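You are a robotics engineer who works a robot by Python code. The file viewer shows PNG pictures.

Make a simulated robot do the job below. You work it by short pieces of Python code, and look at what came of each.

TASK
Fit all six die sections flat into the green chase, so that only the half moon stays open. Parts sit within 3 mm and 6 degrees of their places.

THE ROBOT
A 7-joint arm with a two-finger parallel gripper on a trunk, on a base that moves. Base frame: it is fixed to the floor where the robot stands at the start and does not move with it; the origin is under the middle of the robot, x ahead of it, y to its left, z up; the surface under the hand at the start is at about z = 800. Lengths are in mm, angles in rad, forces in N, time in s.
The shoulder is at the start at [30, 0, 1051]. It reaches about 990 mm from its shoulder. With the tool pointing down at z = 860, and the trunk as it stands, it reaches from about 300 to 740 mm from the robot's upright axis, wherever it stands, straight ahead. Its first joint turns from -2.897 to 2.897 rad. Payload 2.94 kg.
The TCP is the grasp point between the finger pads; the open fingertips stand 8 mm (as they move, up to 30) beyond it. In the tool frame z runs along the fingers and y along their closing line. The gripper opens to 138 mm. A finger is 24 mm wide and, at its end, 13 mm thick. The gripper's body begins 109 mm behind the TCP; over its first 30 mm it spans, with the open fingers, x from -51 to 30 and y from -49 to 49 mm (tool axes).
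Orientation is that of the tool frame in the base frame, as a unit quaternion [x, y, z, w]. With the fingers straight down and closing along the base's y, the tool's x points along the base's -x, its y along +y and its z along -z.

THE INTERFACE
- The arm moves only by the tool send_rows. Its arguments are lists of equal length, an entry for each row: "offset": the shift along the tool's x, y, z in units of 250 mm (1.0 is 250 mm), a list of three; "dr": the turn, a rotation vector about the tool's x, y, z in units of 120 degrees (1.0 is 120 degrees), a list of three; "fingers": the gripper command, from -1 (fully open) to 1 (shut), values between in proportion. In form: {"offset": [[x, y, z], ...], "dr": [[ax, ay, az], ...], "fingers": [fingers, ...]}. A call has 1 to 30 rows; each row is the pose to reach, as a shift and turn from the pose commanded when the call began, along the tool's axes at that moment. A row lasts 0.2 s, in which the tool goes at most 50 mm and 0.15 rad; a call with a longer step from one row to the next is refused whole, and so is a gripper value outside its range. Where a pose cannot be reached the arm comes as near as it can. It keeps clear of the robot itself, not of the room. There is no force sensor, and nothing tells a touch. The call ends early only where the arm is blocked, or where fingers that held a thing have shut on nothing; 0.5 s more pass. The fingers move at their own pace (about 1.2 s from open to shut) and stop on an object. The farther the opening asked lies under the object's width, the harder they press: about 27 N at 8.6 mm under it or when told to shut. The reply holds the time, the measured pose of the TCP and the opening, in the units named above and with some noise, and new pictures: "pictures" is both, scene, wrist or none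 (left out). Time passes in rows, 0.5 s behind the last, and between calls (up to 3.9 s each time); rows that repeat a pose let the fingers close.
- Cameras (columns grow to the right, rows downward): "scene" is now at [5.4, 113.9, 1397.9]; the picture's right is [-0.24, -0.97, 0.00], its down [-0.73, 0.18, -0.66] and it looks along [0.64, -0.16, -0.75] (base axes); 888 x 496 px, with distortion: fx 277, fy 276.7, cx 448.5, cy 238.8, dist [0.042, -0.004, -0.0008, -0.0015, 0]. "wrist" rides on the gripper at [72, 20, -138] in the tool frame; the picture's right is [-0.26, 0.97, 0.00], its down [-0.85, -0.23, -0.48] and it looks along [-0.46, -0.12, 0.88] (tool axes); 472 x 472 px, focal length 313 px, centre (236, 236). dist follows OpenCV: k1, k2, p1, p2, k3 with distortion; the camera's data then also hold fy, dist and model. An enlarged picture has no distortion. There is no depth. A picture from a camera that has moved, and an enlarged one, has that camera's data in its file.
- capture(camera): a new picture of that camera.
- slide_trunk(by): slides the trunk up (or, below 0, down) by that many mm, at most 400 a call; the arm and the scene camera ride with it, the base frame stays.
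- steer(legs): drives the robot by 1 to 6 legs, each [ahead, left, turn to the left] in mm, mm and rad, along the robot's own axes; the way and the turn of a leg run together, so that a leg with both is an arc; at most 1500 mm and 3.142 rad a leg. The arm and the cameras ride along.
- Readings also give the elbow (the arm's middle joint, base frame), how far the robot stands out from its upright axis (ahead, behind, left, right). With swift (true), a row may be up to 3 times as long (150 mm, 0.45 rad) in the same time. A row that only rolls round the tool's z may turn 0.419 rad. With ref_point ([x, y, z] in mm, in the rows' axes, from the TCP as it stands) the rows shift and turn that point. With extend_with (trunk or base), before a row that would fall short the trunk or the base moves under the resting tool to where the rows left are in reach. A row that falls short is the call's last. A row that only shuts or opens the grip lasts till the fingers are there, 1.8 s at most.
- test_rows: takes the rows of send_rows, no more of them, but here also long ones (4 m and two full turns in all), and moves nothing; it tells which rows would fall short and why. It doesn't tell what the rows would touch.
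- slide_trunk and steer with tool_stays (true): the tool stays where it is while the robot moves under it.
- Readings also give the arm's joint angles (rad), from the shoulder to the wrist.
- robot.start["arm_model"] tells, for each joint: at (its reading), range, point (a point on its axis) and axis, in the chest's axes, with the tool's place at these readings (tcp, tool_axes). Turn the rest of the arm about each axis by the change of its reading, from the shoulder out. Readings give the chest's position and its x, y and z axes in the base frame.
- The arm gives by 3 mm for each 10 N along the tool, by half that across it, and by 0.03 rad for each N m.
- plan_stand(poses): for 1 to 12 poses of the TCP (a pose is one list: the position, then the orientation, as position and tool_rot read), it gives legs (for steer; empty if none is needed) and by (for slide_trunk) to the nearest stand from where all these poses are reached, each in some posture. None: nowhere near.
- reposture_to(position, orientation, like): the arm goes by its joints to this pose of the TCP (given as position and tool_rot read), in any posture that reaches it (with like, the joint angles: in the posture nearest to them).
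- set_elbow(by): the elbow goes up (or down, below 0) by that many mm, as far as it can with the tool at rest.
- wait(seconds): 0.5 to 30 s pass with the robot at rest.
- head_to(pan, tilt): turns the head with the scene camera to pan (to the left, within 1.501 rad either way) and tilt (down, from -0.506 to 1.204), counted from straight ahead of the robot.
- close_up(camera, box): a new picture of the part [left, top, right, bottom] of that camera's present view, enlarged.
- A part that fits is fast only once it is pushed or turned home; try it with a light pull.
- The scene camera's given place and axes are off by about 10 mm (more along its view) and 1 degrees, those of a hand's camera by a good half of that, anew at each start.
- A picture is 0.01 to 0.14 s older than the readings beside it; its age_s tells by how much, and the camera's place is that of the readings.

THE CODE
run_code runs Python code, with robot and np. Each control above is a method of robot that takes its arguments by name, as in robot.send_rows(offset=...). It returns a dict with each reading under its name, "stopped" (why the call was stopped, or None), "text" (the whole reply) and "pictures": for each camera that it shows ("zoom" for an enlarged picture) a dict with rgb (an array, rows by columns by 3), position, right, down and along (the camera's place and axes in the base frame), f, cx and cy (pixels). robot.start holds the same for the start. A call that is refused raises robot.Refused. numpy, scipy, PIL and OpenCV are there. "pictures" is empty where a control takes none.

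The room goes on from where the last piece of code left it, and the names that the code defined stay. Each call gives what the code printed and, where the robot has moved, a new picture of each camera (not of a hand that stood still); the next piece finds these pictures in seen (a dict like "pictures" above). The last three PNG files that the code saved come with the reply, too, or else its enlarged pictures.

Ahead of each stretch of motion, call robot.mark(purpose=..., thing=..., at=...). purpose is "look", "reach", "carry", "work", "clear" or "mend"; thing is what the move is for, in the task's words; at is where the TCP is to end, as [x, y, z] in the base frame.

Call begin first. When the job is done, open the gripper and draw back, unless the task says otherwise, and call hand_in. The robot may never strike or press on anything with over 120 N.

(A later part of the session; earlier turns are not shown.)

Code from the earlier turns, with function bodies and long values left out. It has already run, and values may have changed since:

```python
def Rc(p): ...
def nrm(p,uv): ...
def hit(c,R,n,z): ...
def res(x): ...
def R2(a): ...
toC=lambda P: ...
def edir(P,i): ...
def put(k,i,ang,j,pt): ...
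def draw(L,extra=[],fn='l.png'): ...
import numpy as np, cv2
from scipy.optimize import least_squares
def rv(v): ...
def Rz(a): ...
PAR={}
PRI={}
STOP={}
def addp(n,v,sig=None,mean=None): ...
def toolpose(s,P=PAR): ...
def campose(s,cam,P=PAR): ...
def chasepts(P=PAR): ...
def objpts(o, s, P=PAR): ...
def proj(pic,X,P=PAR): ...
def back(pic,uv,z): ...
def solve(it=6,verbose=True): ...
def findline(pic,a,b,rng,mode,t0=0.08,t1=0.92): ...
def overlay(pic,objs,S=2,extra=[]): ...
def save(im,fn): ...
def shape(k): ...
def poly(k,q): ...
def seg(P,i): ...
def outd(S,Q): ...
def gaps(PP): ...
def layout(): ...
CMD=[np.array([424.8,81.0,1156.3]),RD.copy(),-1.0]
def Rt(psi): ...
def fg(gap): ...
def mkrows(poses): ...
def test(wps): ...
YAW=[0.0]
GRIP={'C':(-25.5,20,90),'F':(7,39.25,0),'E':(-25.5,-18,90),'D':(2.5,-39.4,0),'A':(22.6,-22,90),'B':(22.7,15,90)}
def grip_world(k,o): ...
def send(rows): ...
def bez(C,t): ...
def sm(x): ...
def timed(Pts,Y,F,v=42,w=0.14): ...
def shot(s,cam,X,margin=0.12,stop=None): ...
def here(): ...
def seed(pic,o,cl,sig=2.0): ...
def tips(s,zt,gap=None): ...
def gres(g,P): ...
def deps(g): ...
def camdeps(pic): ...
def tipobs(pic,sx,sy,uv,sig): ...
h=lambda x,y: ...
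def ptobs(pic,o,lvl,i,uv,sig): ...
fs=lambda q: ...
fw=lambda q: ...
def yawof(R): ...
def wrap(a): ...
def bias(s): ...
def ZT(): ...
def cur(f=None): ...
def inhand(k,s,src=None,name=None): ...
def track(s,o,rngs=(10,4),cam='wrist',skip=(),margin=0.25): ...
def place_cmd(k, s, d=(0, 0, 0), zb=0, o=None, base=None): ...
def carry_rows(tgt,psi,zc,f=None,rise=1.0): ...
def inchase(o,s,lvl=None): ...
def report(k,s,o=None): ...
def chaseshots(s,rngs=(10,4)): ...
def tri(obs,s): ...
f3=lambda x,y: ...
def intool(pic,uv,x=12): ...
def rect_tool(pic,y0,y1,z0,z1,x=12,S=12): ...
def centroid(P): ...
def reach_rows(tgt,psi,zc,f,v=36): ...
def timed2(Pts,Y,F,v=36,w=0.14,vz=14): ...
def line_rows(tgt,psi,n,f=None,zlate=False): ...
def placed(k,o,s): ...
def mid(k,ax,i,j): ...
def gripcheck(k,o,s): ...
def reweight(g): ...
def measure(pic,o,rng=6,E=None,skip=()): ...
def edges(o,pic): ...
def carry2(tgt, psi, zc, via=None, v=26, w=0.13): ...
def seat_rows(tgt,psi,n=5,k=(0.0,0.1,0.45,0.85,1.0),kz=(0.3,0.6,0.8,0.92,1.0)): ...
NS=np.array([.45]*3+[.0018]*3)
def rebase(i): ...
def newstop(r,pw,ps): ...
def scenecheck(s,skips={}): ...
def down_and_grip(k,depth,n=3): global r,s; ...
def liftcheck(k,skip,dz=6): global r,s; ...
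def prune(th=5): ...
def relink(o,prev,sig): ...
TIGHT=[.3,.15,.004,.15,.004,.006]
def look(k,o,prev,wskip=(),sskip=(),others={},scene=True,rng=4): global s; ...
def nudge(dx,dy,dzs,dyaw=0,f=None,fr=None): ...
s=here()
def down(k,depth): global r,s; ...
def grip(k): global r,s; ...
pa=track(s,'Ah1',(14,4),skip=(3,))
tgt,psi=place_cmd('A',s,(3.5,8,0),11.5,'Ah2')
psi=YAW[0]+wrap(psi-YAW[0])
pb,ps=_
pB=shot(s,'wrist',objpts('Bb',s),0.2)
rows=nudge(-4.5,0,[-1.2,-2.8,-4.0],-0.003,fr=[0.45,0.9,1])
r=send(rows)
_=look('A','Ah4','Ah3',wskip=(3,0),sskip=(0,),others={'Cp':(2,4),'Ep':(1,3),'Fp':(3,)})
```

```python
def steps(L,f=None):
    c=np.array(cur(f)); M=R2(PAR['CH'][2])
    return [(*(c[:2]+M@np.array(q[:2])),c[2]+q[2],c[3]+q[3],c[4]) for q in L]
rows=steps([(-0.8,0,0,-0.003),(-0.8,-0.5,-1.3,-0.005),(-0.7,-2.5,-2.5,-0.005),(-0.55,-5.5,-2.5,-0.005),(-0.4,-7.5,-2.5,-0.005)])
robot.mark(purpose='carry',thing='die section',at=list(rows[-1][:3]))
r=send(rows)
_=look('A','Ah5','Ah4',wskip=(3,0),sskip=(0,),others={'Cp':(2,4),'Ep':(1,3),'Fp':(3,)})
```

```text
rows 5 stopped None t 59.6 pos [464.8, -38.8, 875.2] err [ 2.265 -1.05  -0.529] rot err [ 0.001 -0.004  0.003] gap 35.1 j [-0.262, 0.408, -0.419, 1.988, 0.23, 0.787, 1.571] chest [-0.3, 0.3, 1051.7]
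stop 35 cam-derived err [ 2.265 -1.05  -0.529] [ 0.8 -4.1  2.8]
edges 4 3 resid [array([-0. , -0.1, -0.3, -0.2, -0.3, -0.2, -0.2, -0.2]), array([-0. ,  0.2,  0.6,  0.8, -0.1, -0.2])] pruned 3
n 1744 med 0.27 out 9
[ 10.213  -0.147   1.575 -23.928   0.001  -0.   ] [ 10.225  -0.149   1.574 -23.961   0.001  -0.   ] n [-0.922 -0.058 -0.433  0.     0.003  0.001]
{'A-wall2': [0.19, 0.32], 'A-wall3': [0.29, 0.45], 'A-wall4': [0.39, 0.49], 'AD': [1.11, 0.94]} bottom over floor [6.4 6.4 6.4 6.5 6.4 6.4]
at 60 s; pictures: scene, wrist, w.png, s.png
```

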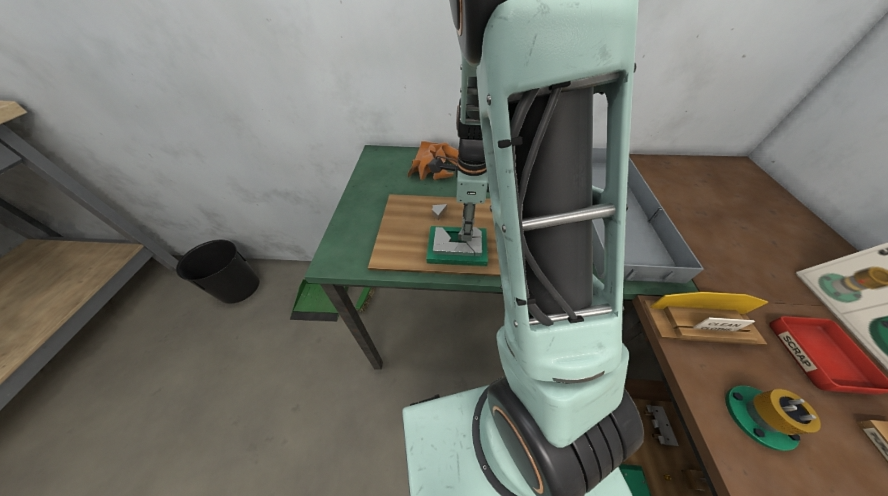

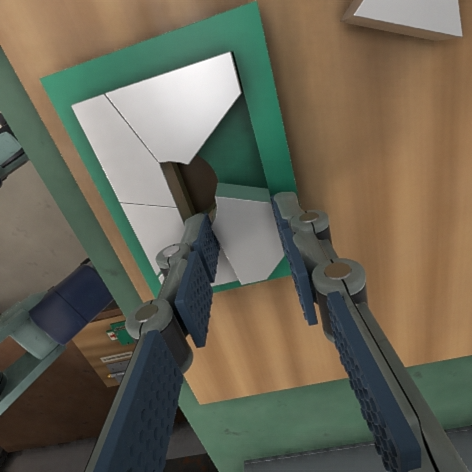

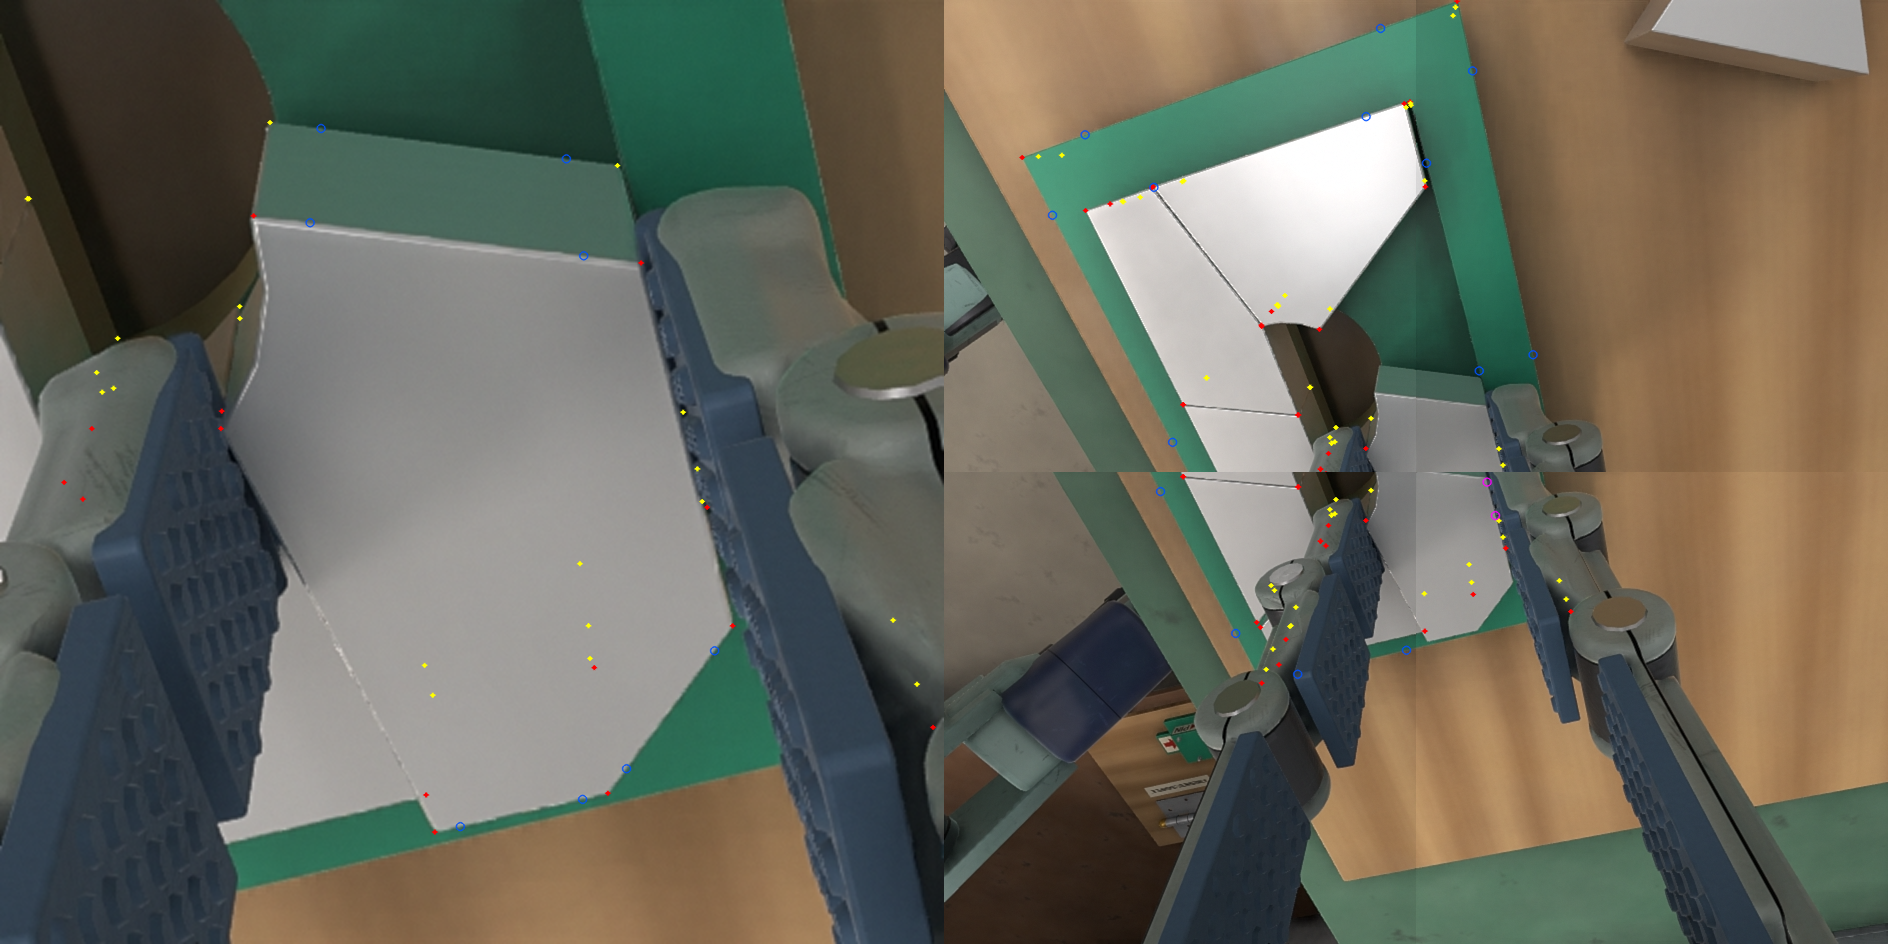

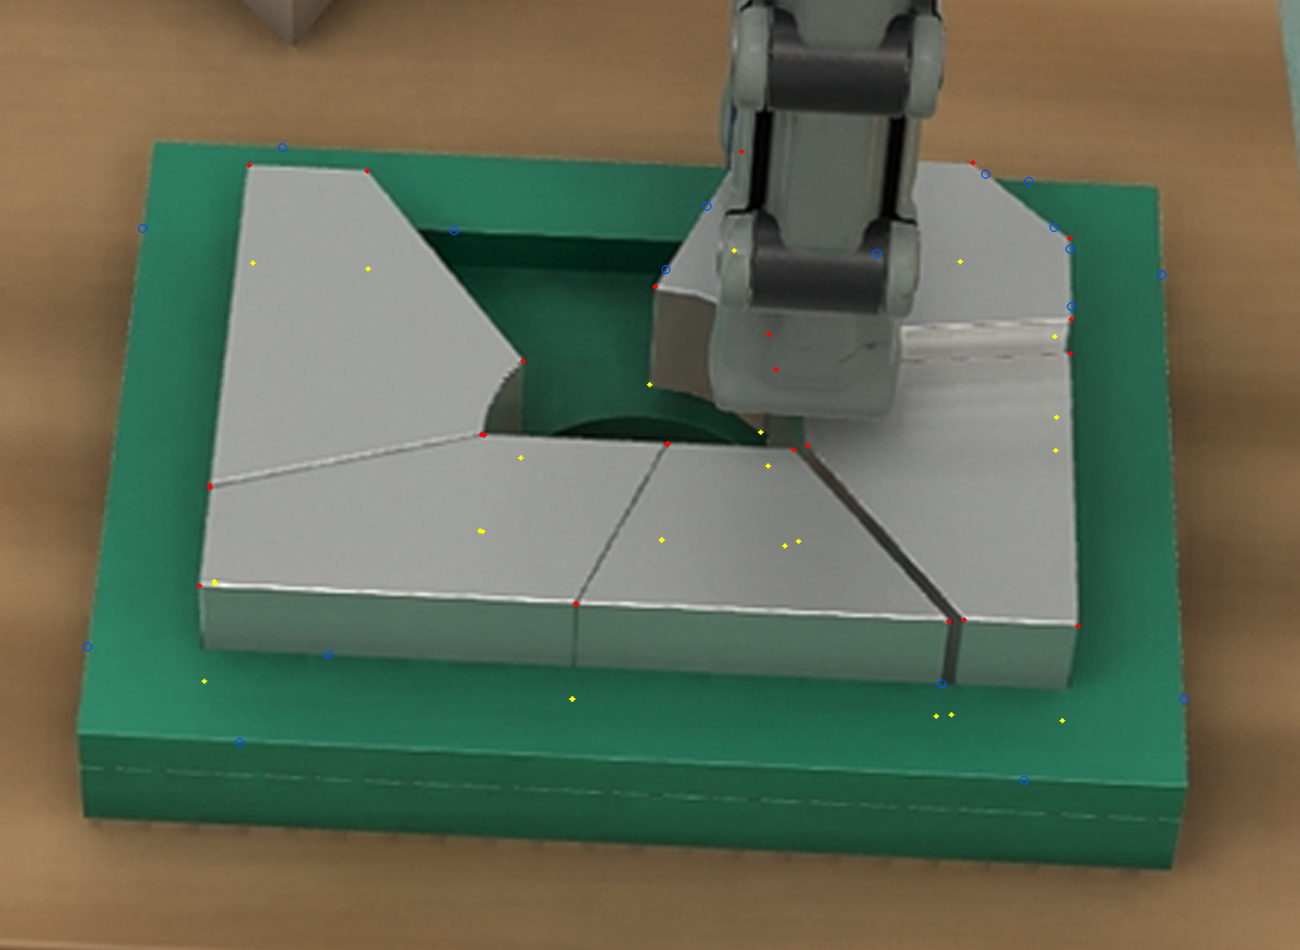

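```python
rows=steps([(-0.4,0,-0.8,0)])
robot.mark(purpose='carry',thing='die section',at=list(rows[-1][:3]))
r=send(rows)
placed('A','Ah5',s)
robot.mark(purpose='clear',thing='die section',at=CMD[0].tolist())
r=send([cur(fg(46))]); s=here()
cs=chaseshots(s)
for g in (5,2.5):
    for p in cs[:2]: measure(p,'CH',g,skip=(0,1,4))
    solve(4,False)
pa=shot(s,'wrist',objpts('Ap',s),0.25); measure(pa,'Ap',5,skip=(0,))
ps=scenecheck(s,{'C':(4,2),'E':(1,3),'F':(3,),'D':(1,3),'A':(0,)})
save(overlay(pa,['Ap','Dp','CH'],2),'w.png')
```

```text
rows 1 stopped None t 60.3 pos [463.6, -38.9, 874.9] err [ 1.45  -1.261 -0.029] rot err [ 0.001 -0.004  0.003] gap 35.1 j [-0.262, 0.41, -0.417, 1.988, 0.232, 0.785, 1.571] chest [-0.2, 0.3, 1051.7]
rows 1 stopped None t 60.8 pos [463.3, -38.7, 875.0] err [ 1.15  -1.061  0.071] rot err [ 0.001 -0.004  0.003] gap 45.5 j [-0.262, 0.41, -0.417, 1.988, 0.232, 0.785, 1.571] chest [-0.4, 0.3, 1051.7]
stop 36 cam-derived err [ 1.15  -1.061  0.071] [ 0.1 -3.6  3.6]
n 1800 med 0.27 out 19
{'C-wall0': [0.11, 0.14], 'C-wall1': [0.23, 0.2], 'FC': [0.45, 0.19], 'CE': [0.06, 0.04]} bottom over floor [0. 0. 0. 0. 0.]
{'E-wall0': [0.18, 0.13], 'CE': [0.06, 0.04], 'ED': [1.89, 2.09]} bottom over floor [0. 0. 0. 0.]
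{'F-wall1': [0.09, 0.53], 'F-wall2': [1.28, 1.39], 'FC': [0.45, 0.19]} bottom over floor [0. 0. 0. 0. 0.]
{'D-wall0': [0.39, 0.49], 'D-wall4': [0.03, 0.22], 'AD': [1.09, 0.98], 'ED': [1.89, 2.09]} bottom over floor [0. 0. 0. 0. 0.]
{'A-wall2': [0.43, 0.49], 'A-wall3': [1.15, 1.27], 'A-wall4': [1.41, 1.49], 'AD': [1.09, 0.98]} bottom over floor [0. 0. 0. 0. 0. 0.]
at 61 s; pictures: scene, wrist, s.png, w.png
```

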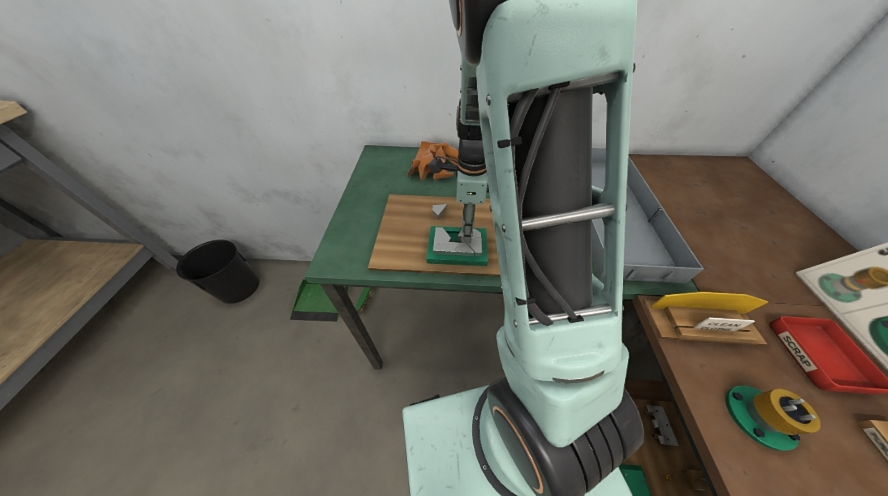

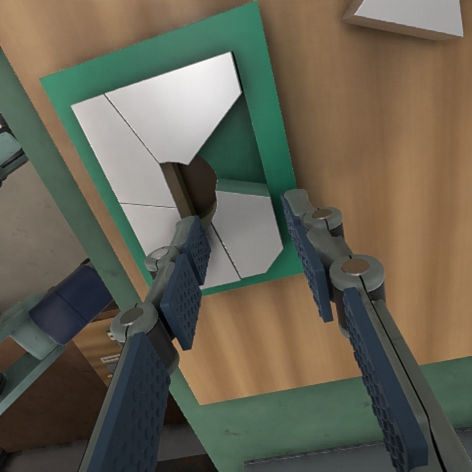

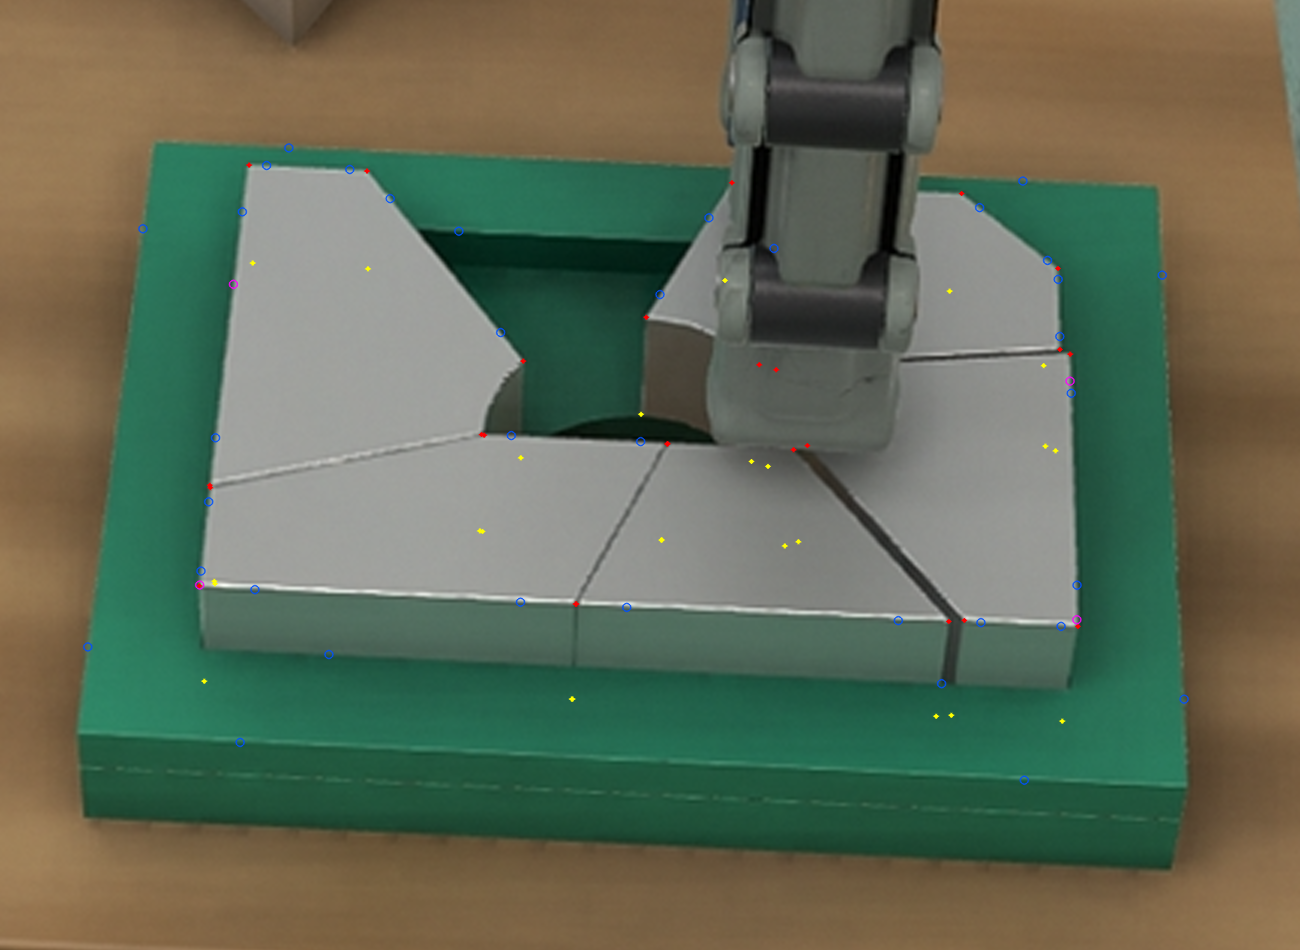

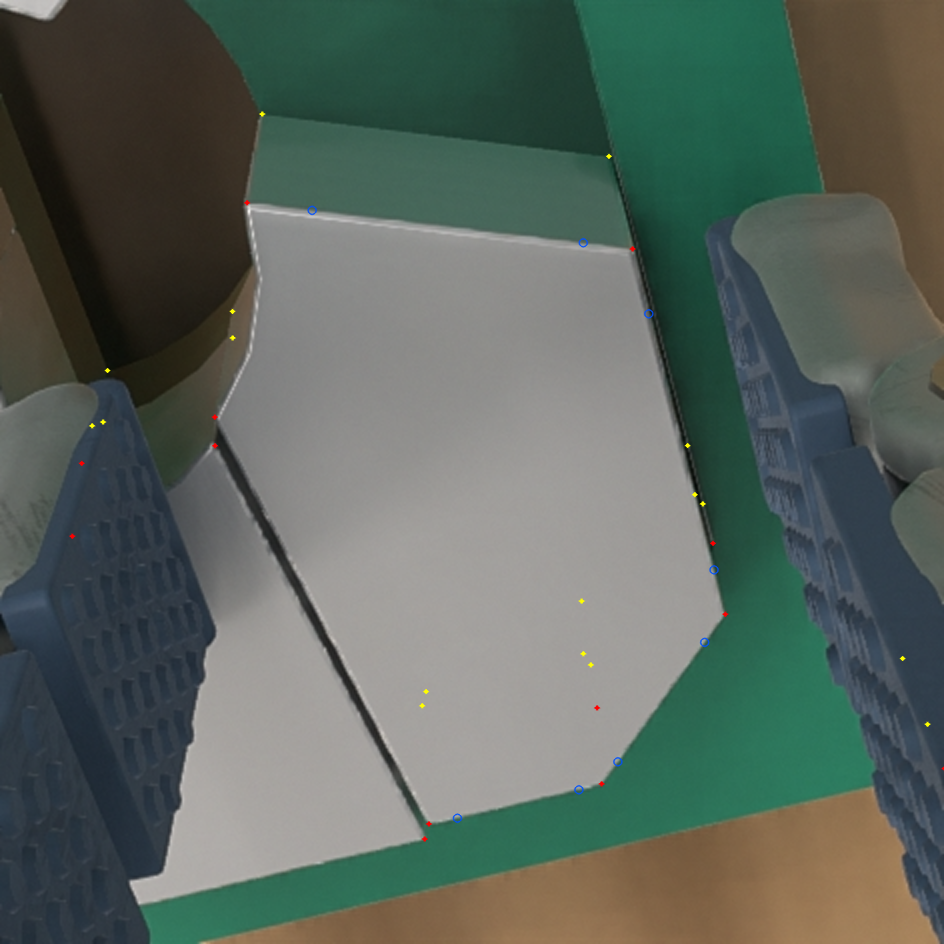

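```python
prune(); solve(); LAY=layout()
def bestB():
    PP={n[0]:inchase(n,s) for n in PAR if len(n)==2 and n[1]=='p' and n[0]!='B'}
    def f(x):
        PP['B']=poly('B',x[:3]); return np.concatenate([v-x[3] for n,v in gaps(PP).items() if 'B' in n.split('-')[0]])
    o=least_squares(f,np.r_[LAY['B'],.5]); print('best B offset',o.x[:3]-LAY['B'],'clearance',o.x[3],o.fun); return o.x[:3]
bestB()
GRIP['B']=(mid('B',0,[3,0],[2]),14.5,90)
xy,psi=grip_world('B','Bb'); BP=np.array([0.7,0,-1.7])
zg=PAR['z'][:2].sum()+ZT(); tgt=np.r_[xy,zg+7]-BP; print(tgt,np.degrees(psi))
rows=reach_rows(tgt,psi,890,fg(50))
robot.mark(purpose='reach',thing='die section',at=tgt.tolist())
r=send(rows); s=here()
pw=track(s,'Bb',(20,4))
pc=shot(s,'wrist',objpts('CH',s),0.05)
if pc: measure(pc,'CH',5,skip=(0,1,3,4)); solve()
gripcheck('B','Bb',s)
save(np.hstack([overlay(pw,['Bb'],2,tips(s,ZT())),overlay(pc,['CH','Ap','Fp'],2)]),'w.png')
```

```text
n 1796 med 0.27 out 15
gaps [0.586 0.643] 0.060224862455740436
best B offset [-0.005  0.916 -0.003] clearance 0.5778391828440238 [-0.047  0.047  0.017 -0.017 -0.045  0.045]
[587.183  14.06  869.572] -41.58382574260913
rows 12 stopped None t 63.5 pos [588.0, 14.2, 868.5] err [ 0.817  0.14  -1.072] rot err [-0.003  0.003  0.   ] gap 49.7 j [-0.12, 0.679, -0.136, 1.501, 0.099, 0.972, 0.684] chest [-0.3, 0.3, 1051.7]
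stop 37 cam-derived err [ 0.817  0.14  -1.072] [-2.2  2.  -0.5]
Bb wrist edges 4 [584.548  14.471   3.987]
n 1810 med 0.27 out 17
need (along pad, closing) [-0.03  -0.516] yaw deg 0.09 depth -7.75 axis [-0.002 -0.002 -1.   ]
at 64 s; pictures: scene, wrist, w.png
```

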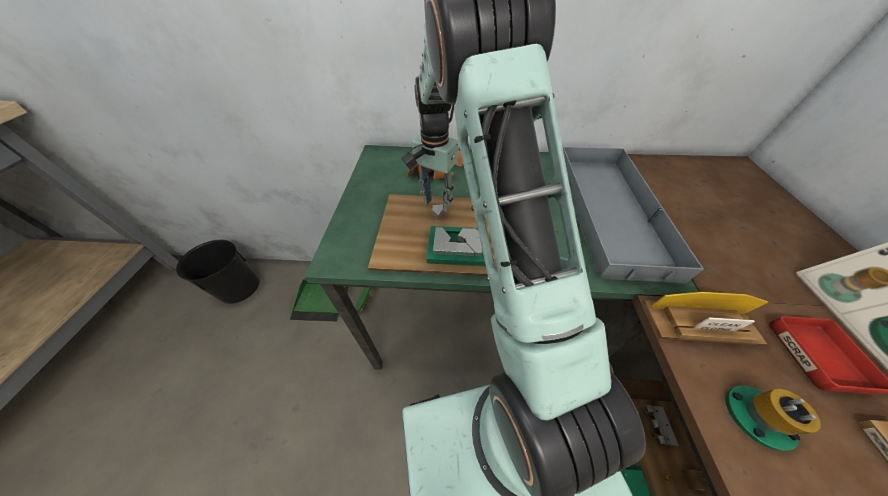

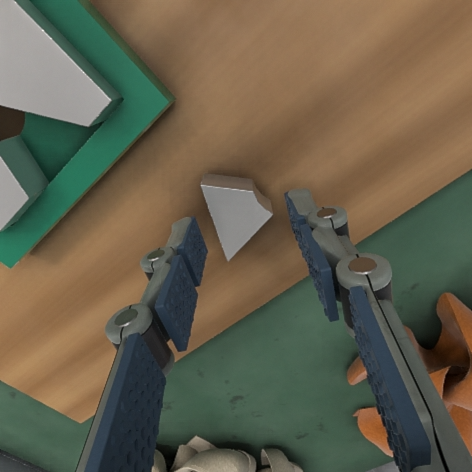

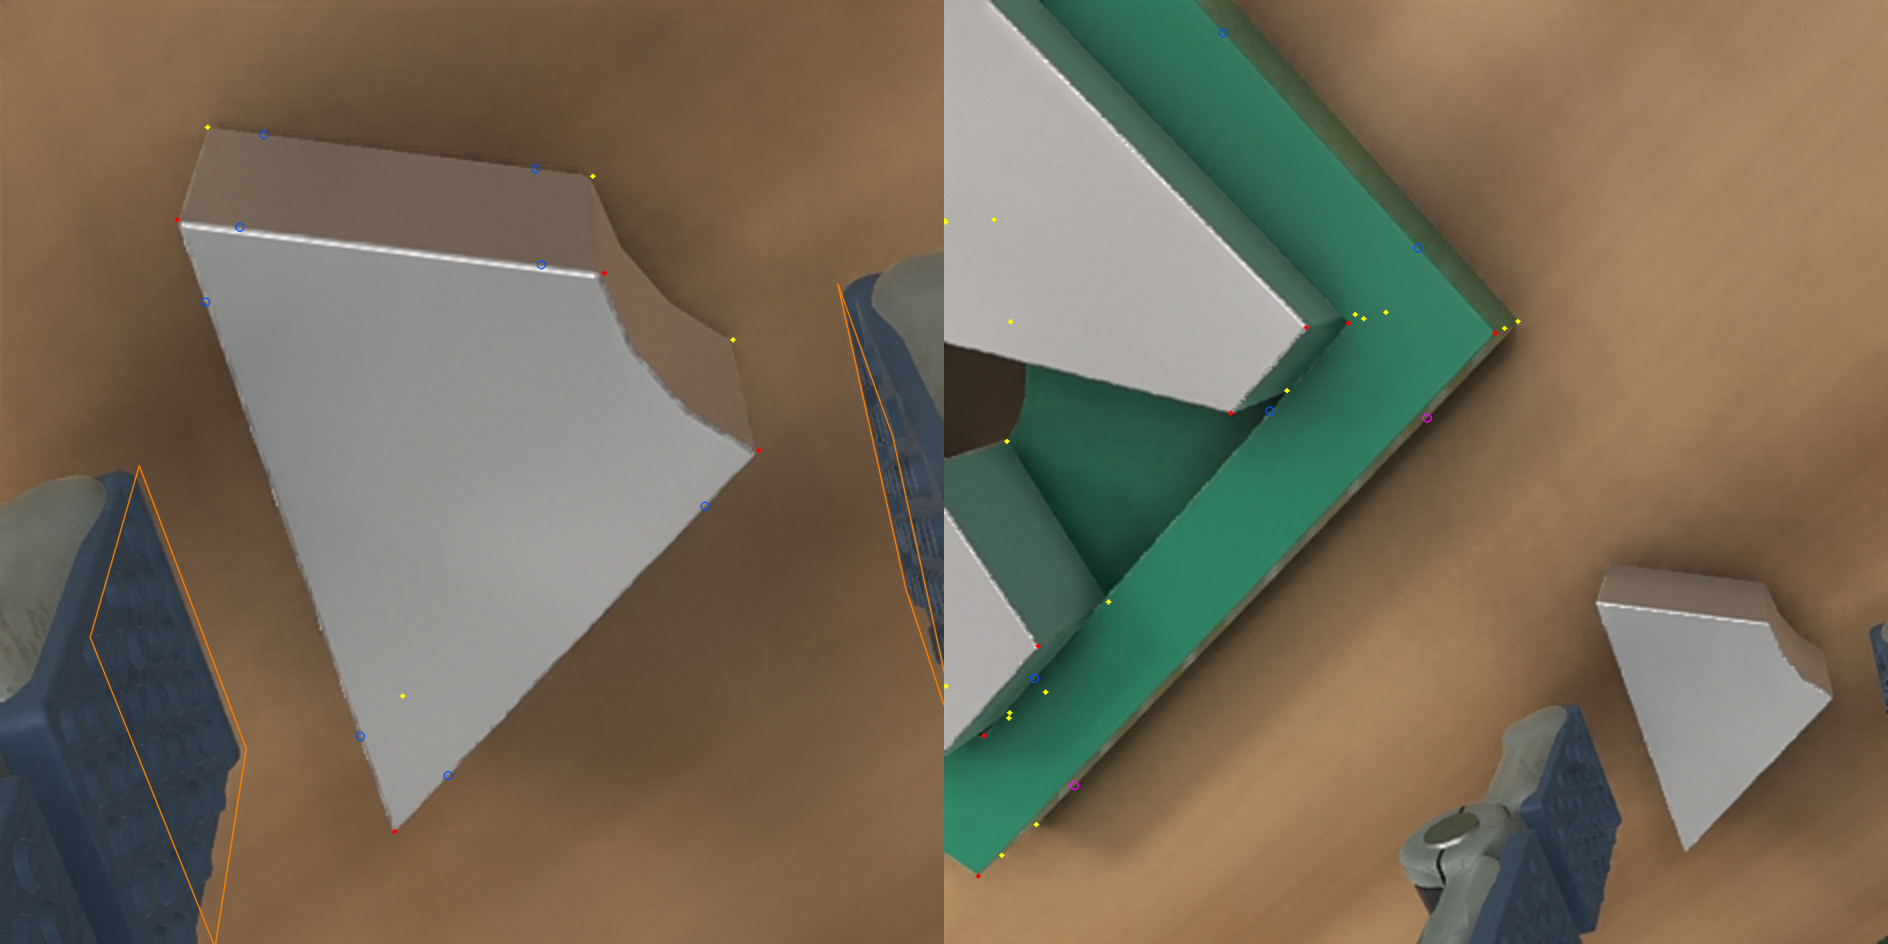

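```python
ptobs(pw,'Bb',0,1,h(600,273),1.2); ptobs(pw,'Bb',0,2,h(755,453),1.2); prune()
p1=down('B',4.7); prune()
d,dy,dep=gripcheck('B','Bb',s)
if 4.0<dep<5.3:
    grip('B')
    pa=track(s,'Bh1',(14,4))
    if abs(r['finger_gap']-35.1)<1.5:
        pb=liftcheck('B',(),5)
        save(np.hstack([overlay(pa,['Bh1'],2),overlay(pb,['Bh2'],2)]),'w.png')
```

```text
need (along pad, closing) [-0.03  -0.516] yaw deg 0.09 depth -7.75 axis [-0.002 -0.002 -1.   ]
rows 3 stopped None t 64.5 pos [587.4, 13.5, 854.6] err [ 0.582 -0.194 -2.527] rot err [-0.003 -0.001 -0.004] gap 49.7 j [-0.117, 0.696, -0.134, 1.511, 0.103, 0.942, 0.682] chest [-0.4, 0.3, 1051.7]
stop 38 cam-derived err [ 0.582 -0.194 -2.527] [-2.6  0.6 -3.7]
Bb wrist edges 4 [584.433  14.386   3.986]
n 1826 med 0.26 out 15
need (along pad, closing) [-0.548  0.292] yaw deg 0.14 depth 5.73 axis [-0.001 -0.003 -1.   ]
need (along pad, closing) [-0.548  0.292] yaw deg 0.14 depth 5.73 axis [-0.001 -0.003 -1.   ]
at 65 s; pictures: scene, wrist, 352_zoom.png, 353_zoom.png
```

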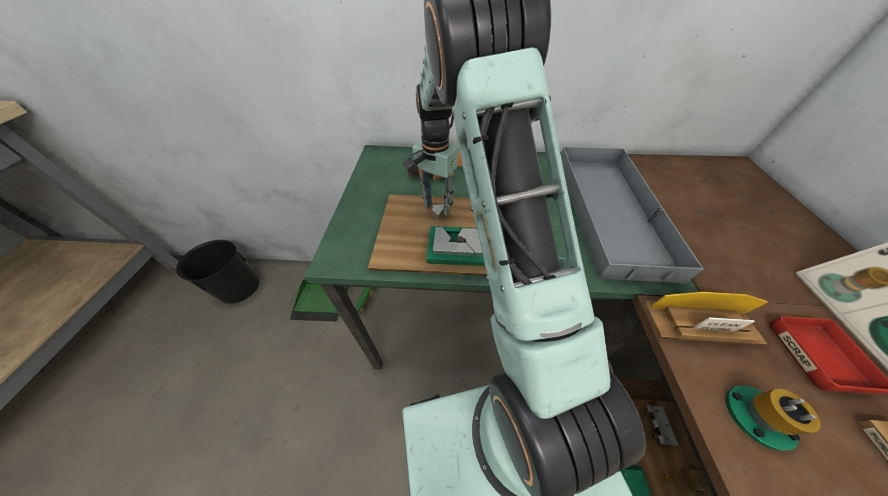

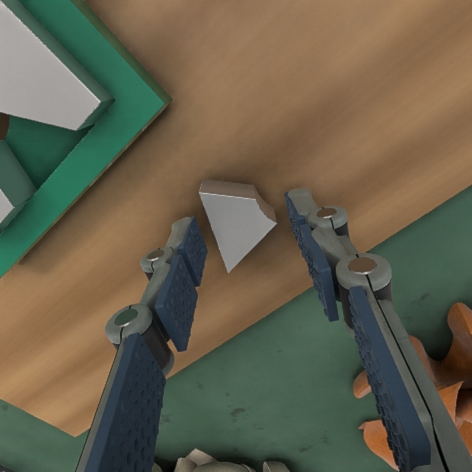

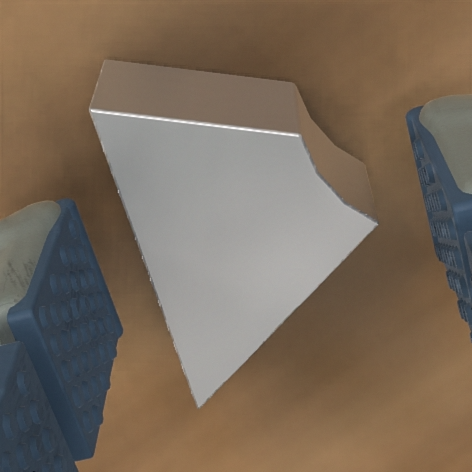

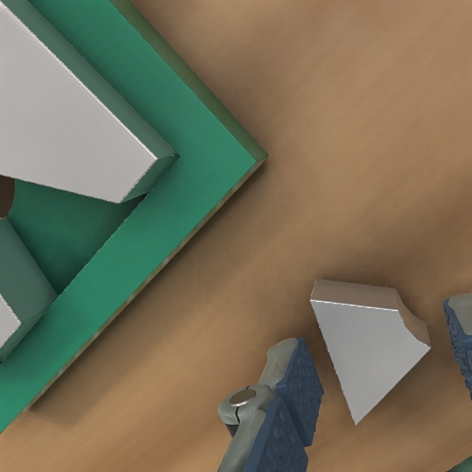

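```python
c=np.array(cur()); c[2]+=1.1
robot.mark(purpose='reach',thing='die section',at=c[:3].tolist())
r=send([tuple(c),(*c[:4],1.0)]); s=here()
pc=shot(s,'wrist',objpts('CH',s),0.05)
for g in (5,3):
    measure(pc,'CH',g,skip=(0,1,3,4,7)); measure(pc,'Fp',g,skip=(3,)); solve(4,False)
inhand('B',s,'Bb','Bh1'); PRI['Bh1']=(PRI['Bh1'][0],np.array([3,3,.2,.4,.003,.003])); print(PAR['Bh1'],PAR['n%d'%s])
pa=track(s,'Bh1',(14,4)); print('depth',ZT()+PAR['Bh1'][3])
if abs(r['finger_gap']-35.1)<1.5:
    pb=liftcheck('B',(),5)
    save(np.hstack([overlay(pa,['Bh1'],2),overlay(pb,['Bh2'],2)]),'w.png')
```

```text
rows 2 stopped None t 65.4 pos [586.6, 13.8, 856.2] err [-0.218  0.106 -2.027] rot err [-0.003 -0.003  0.005] gap 35.2 j [-0.117, 0.695, -0.133, 1.511, 0.101, 0.944, 0.675] chest [-0.4, 0.3, 1051.7]
stop 39 cam-derived err [-0.218  0.106 -2.027] [-2.8 -1.1  4.5]
[ -3.016  -1.667  -1.578 -23.948   0.001   0.003] [ 1.085 -0.08   0.1    0.    -0.     0.   ]
Bh1 wrist edges 4 [ -3.128  -1.819  -1.578 -23.877   0.001   0.002]
depth 4.652509187324405
rows 2 stopped None t 66.3 pos [587.4, 13.4, 860.8] err [ 0.582 -0.294 -2.427] rot err [-0.003 -0.003  0.005] gap 35.2 j [-0.115, 0.684, -0.133, 1.51, 0.099, 0.953, 0.674] chest [-0.2, 0.3, 1051.7]
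stop 40 cam-derived err [ 0.582 -0.294 -2.427] [-3.7 -1.9  5.4]
Bh2 wrist edges 4 [ -3.117  -1.837  -1.574 -23.99    0.009  -0.003]
at 66 s; pictures: scene, wrist, w.png
```

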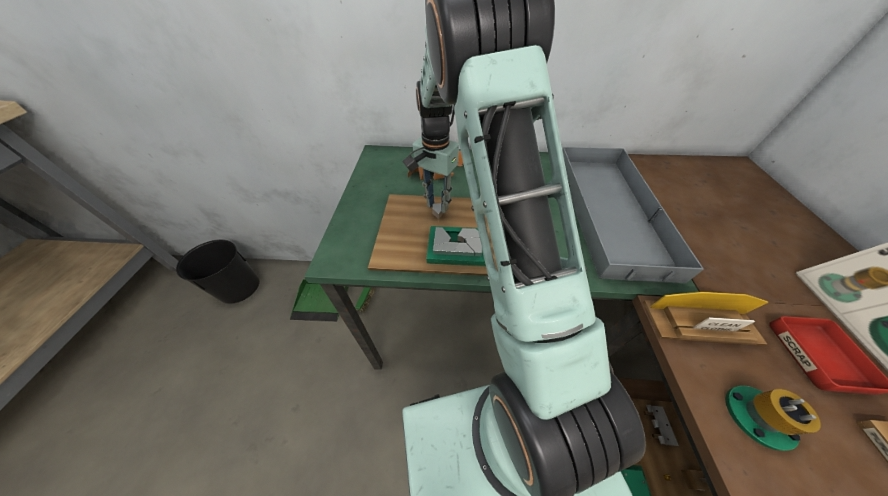

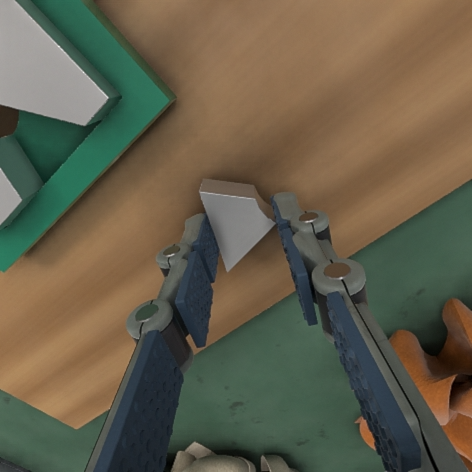

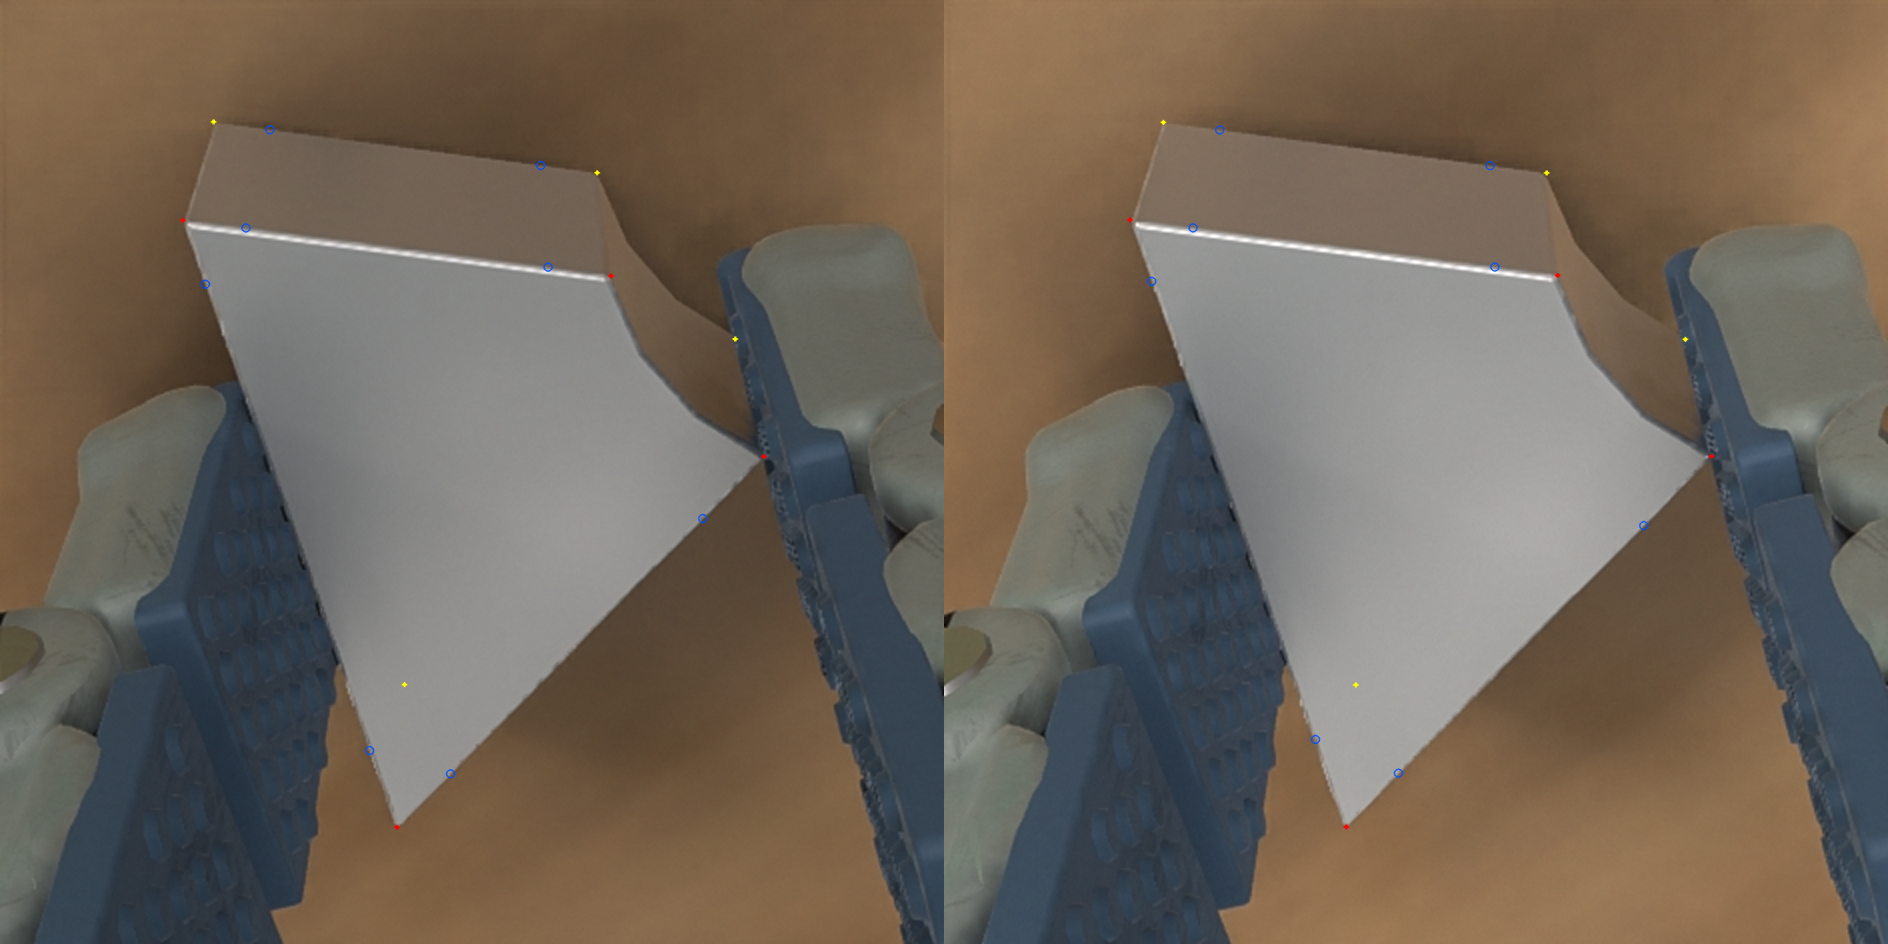

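```python
relink('Bh2','Bh1',TIGHT); prune(); solve(); LAY=layout(); BB=bestB()
tgt,psi=place_cmd('B',s,(9,0.8,0),11,'Bh2',base=BB); psi=YAW[0]+wrap(psi-YAW[0]); print(tgt,np.degrees(psi))
rows=carry2(tgt,psi,898,v=24,w=0.14); print(np.array(rows)[:,:4].round(2))
robot.mark(purpose='carry',thing='die section',at=tgt.tolist())
r=send(rows)
if not r['stopped']: _=look('B','Bh3','Bh2',others={'Ap':(0,),'Dp':(1,3),'Ep':(1,3)})
```

```text
n 1858 med 0.26 out 15
gaps [0.585 0.639] 0.05945796965490768
best B offset [-0.005  0.92  -0.003] clearance 0.5763746783656886 [-0.04   0.04   0.018 -0.018 -0.037  0.037]
[482.205  -3.593 881.724] 73.75146945709021
[[586.82  13.69 868.94  -0.72]
 [586.82  13.69 880.36  -0.72]
 [585.6   13.49 891.69  -0.7 ]
 [579.16  12.43 895.96  -0.57]
 [572.72  11.36 897.38  -0.43]
 [566.27  10.3  897.92  -0.3 ]
 [559.83   9.23 898.    -0.17]
 [553.39   8.17 898.    -0.03]
 [546.95   7.11 898.     0.1 ]
 [540.51   6.04 898.     0.23]
 [534.07   4.98 898.     0.37]
 [527.63   3.91 898.     0.5 ]
 [521.19   2.85 898.     0.63]
 [514.75   1.78 898.     0.77]
 [508.31   0.72 898.     0.9 ]
 [501.87  -0.34 897.87   1.03]
 [495.42  -1.41 897.19   1.17]
 [487.87  -2.66 894.8    1.29]
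 [482.37  -3.56 886.29   1.29]
 [482.2   -3.59 881.72   1.29]]
rows 20 stopped None t 70.6 pos [483.7, -3.6, 879.6] err [ 1.495 -0.007 -2.124] rot err [ 0.001 -0.002 -0.003] gap 35.2 j [0.253, 0.424, 0.293, 1.918, -0.162, 0.82, -1.157] chest [-0.1, 0.2, 1051.7]
stop 41 cam-derived err [ 1.495 -0.007 -2.124] [ 0.7 -1.4 -2.1]
edges 3 3 resid [array([-0.3, -0.1, -0.1,  0.1,  0.1,  0.1]), array([ 0.2, -0. , -0.4,  0. , -0. ,  0.1])] pruned 3
n 1918 med 0.28 out 12
[ -3.105  -1.788  -1.576 -24.042   0.001   0.001] [ -3.096  -1.747  -1.577 -24.078   0.001  -0.001] n [-0.319 -0.817  1.105  0.001  0.001  0.   ]
{'B-wall2': [-9.3, -8.82], 'AB': [4.53, 4.73], 'BF': [5.88, 5.62]} bottom over floor [12.2 12.2 12.3 12.3]
at 71 s; pictures: scene, wrist, w.png, s.png
```

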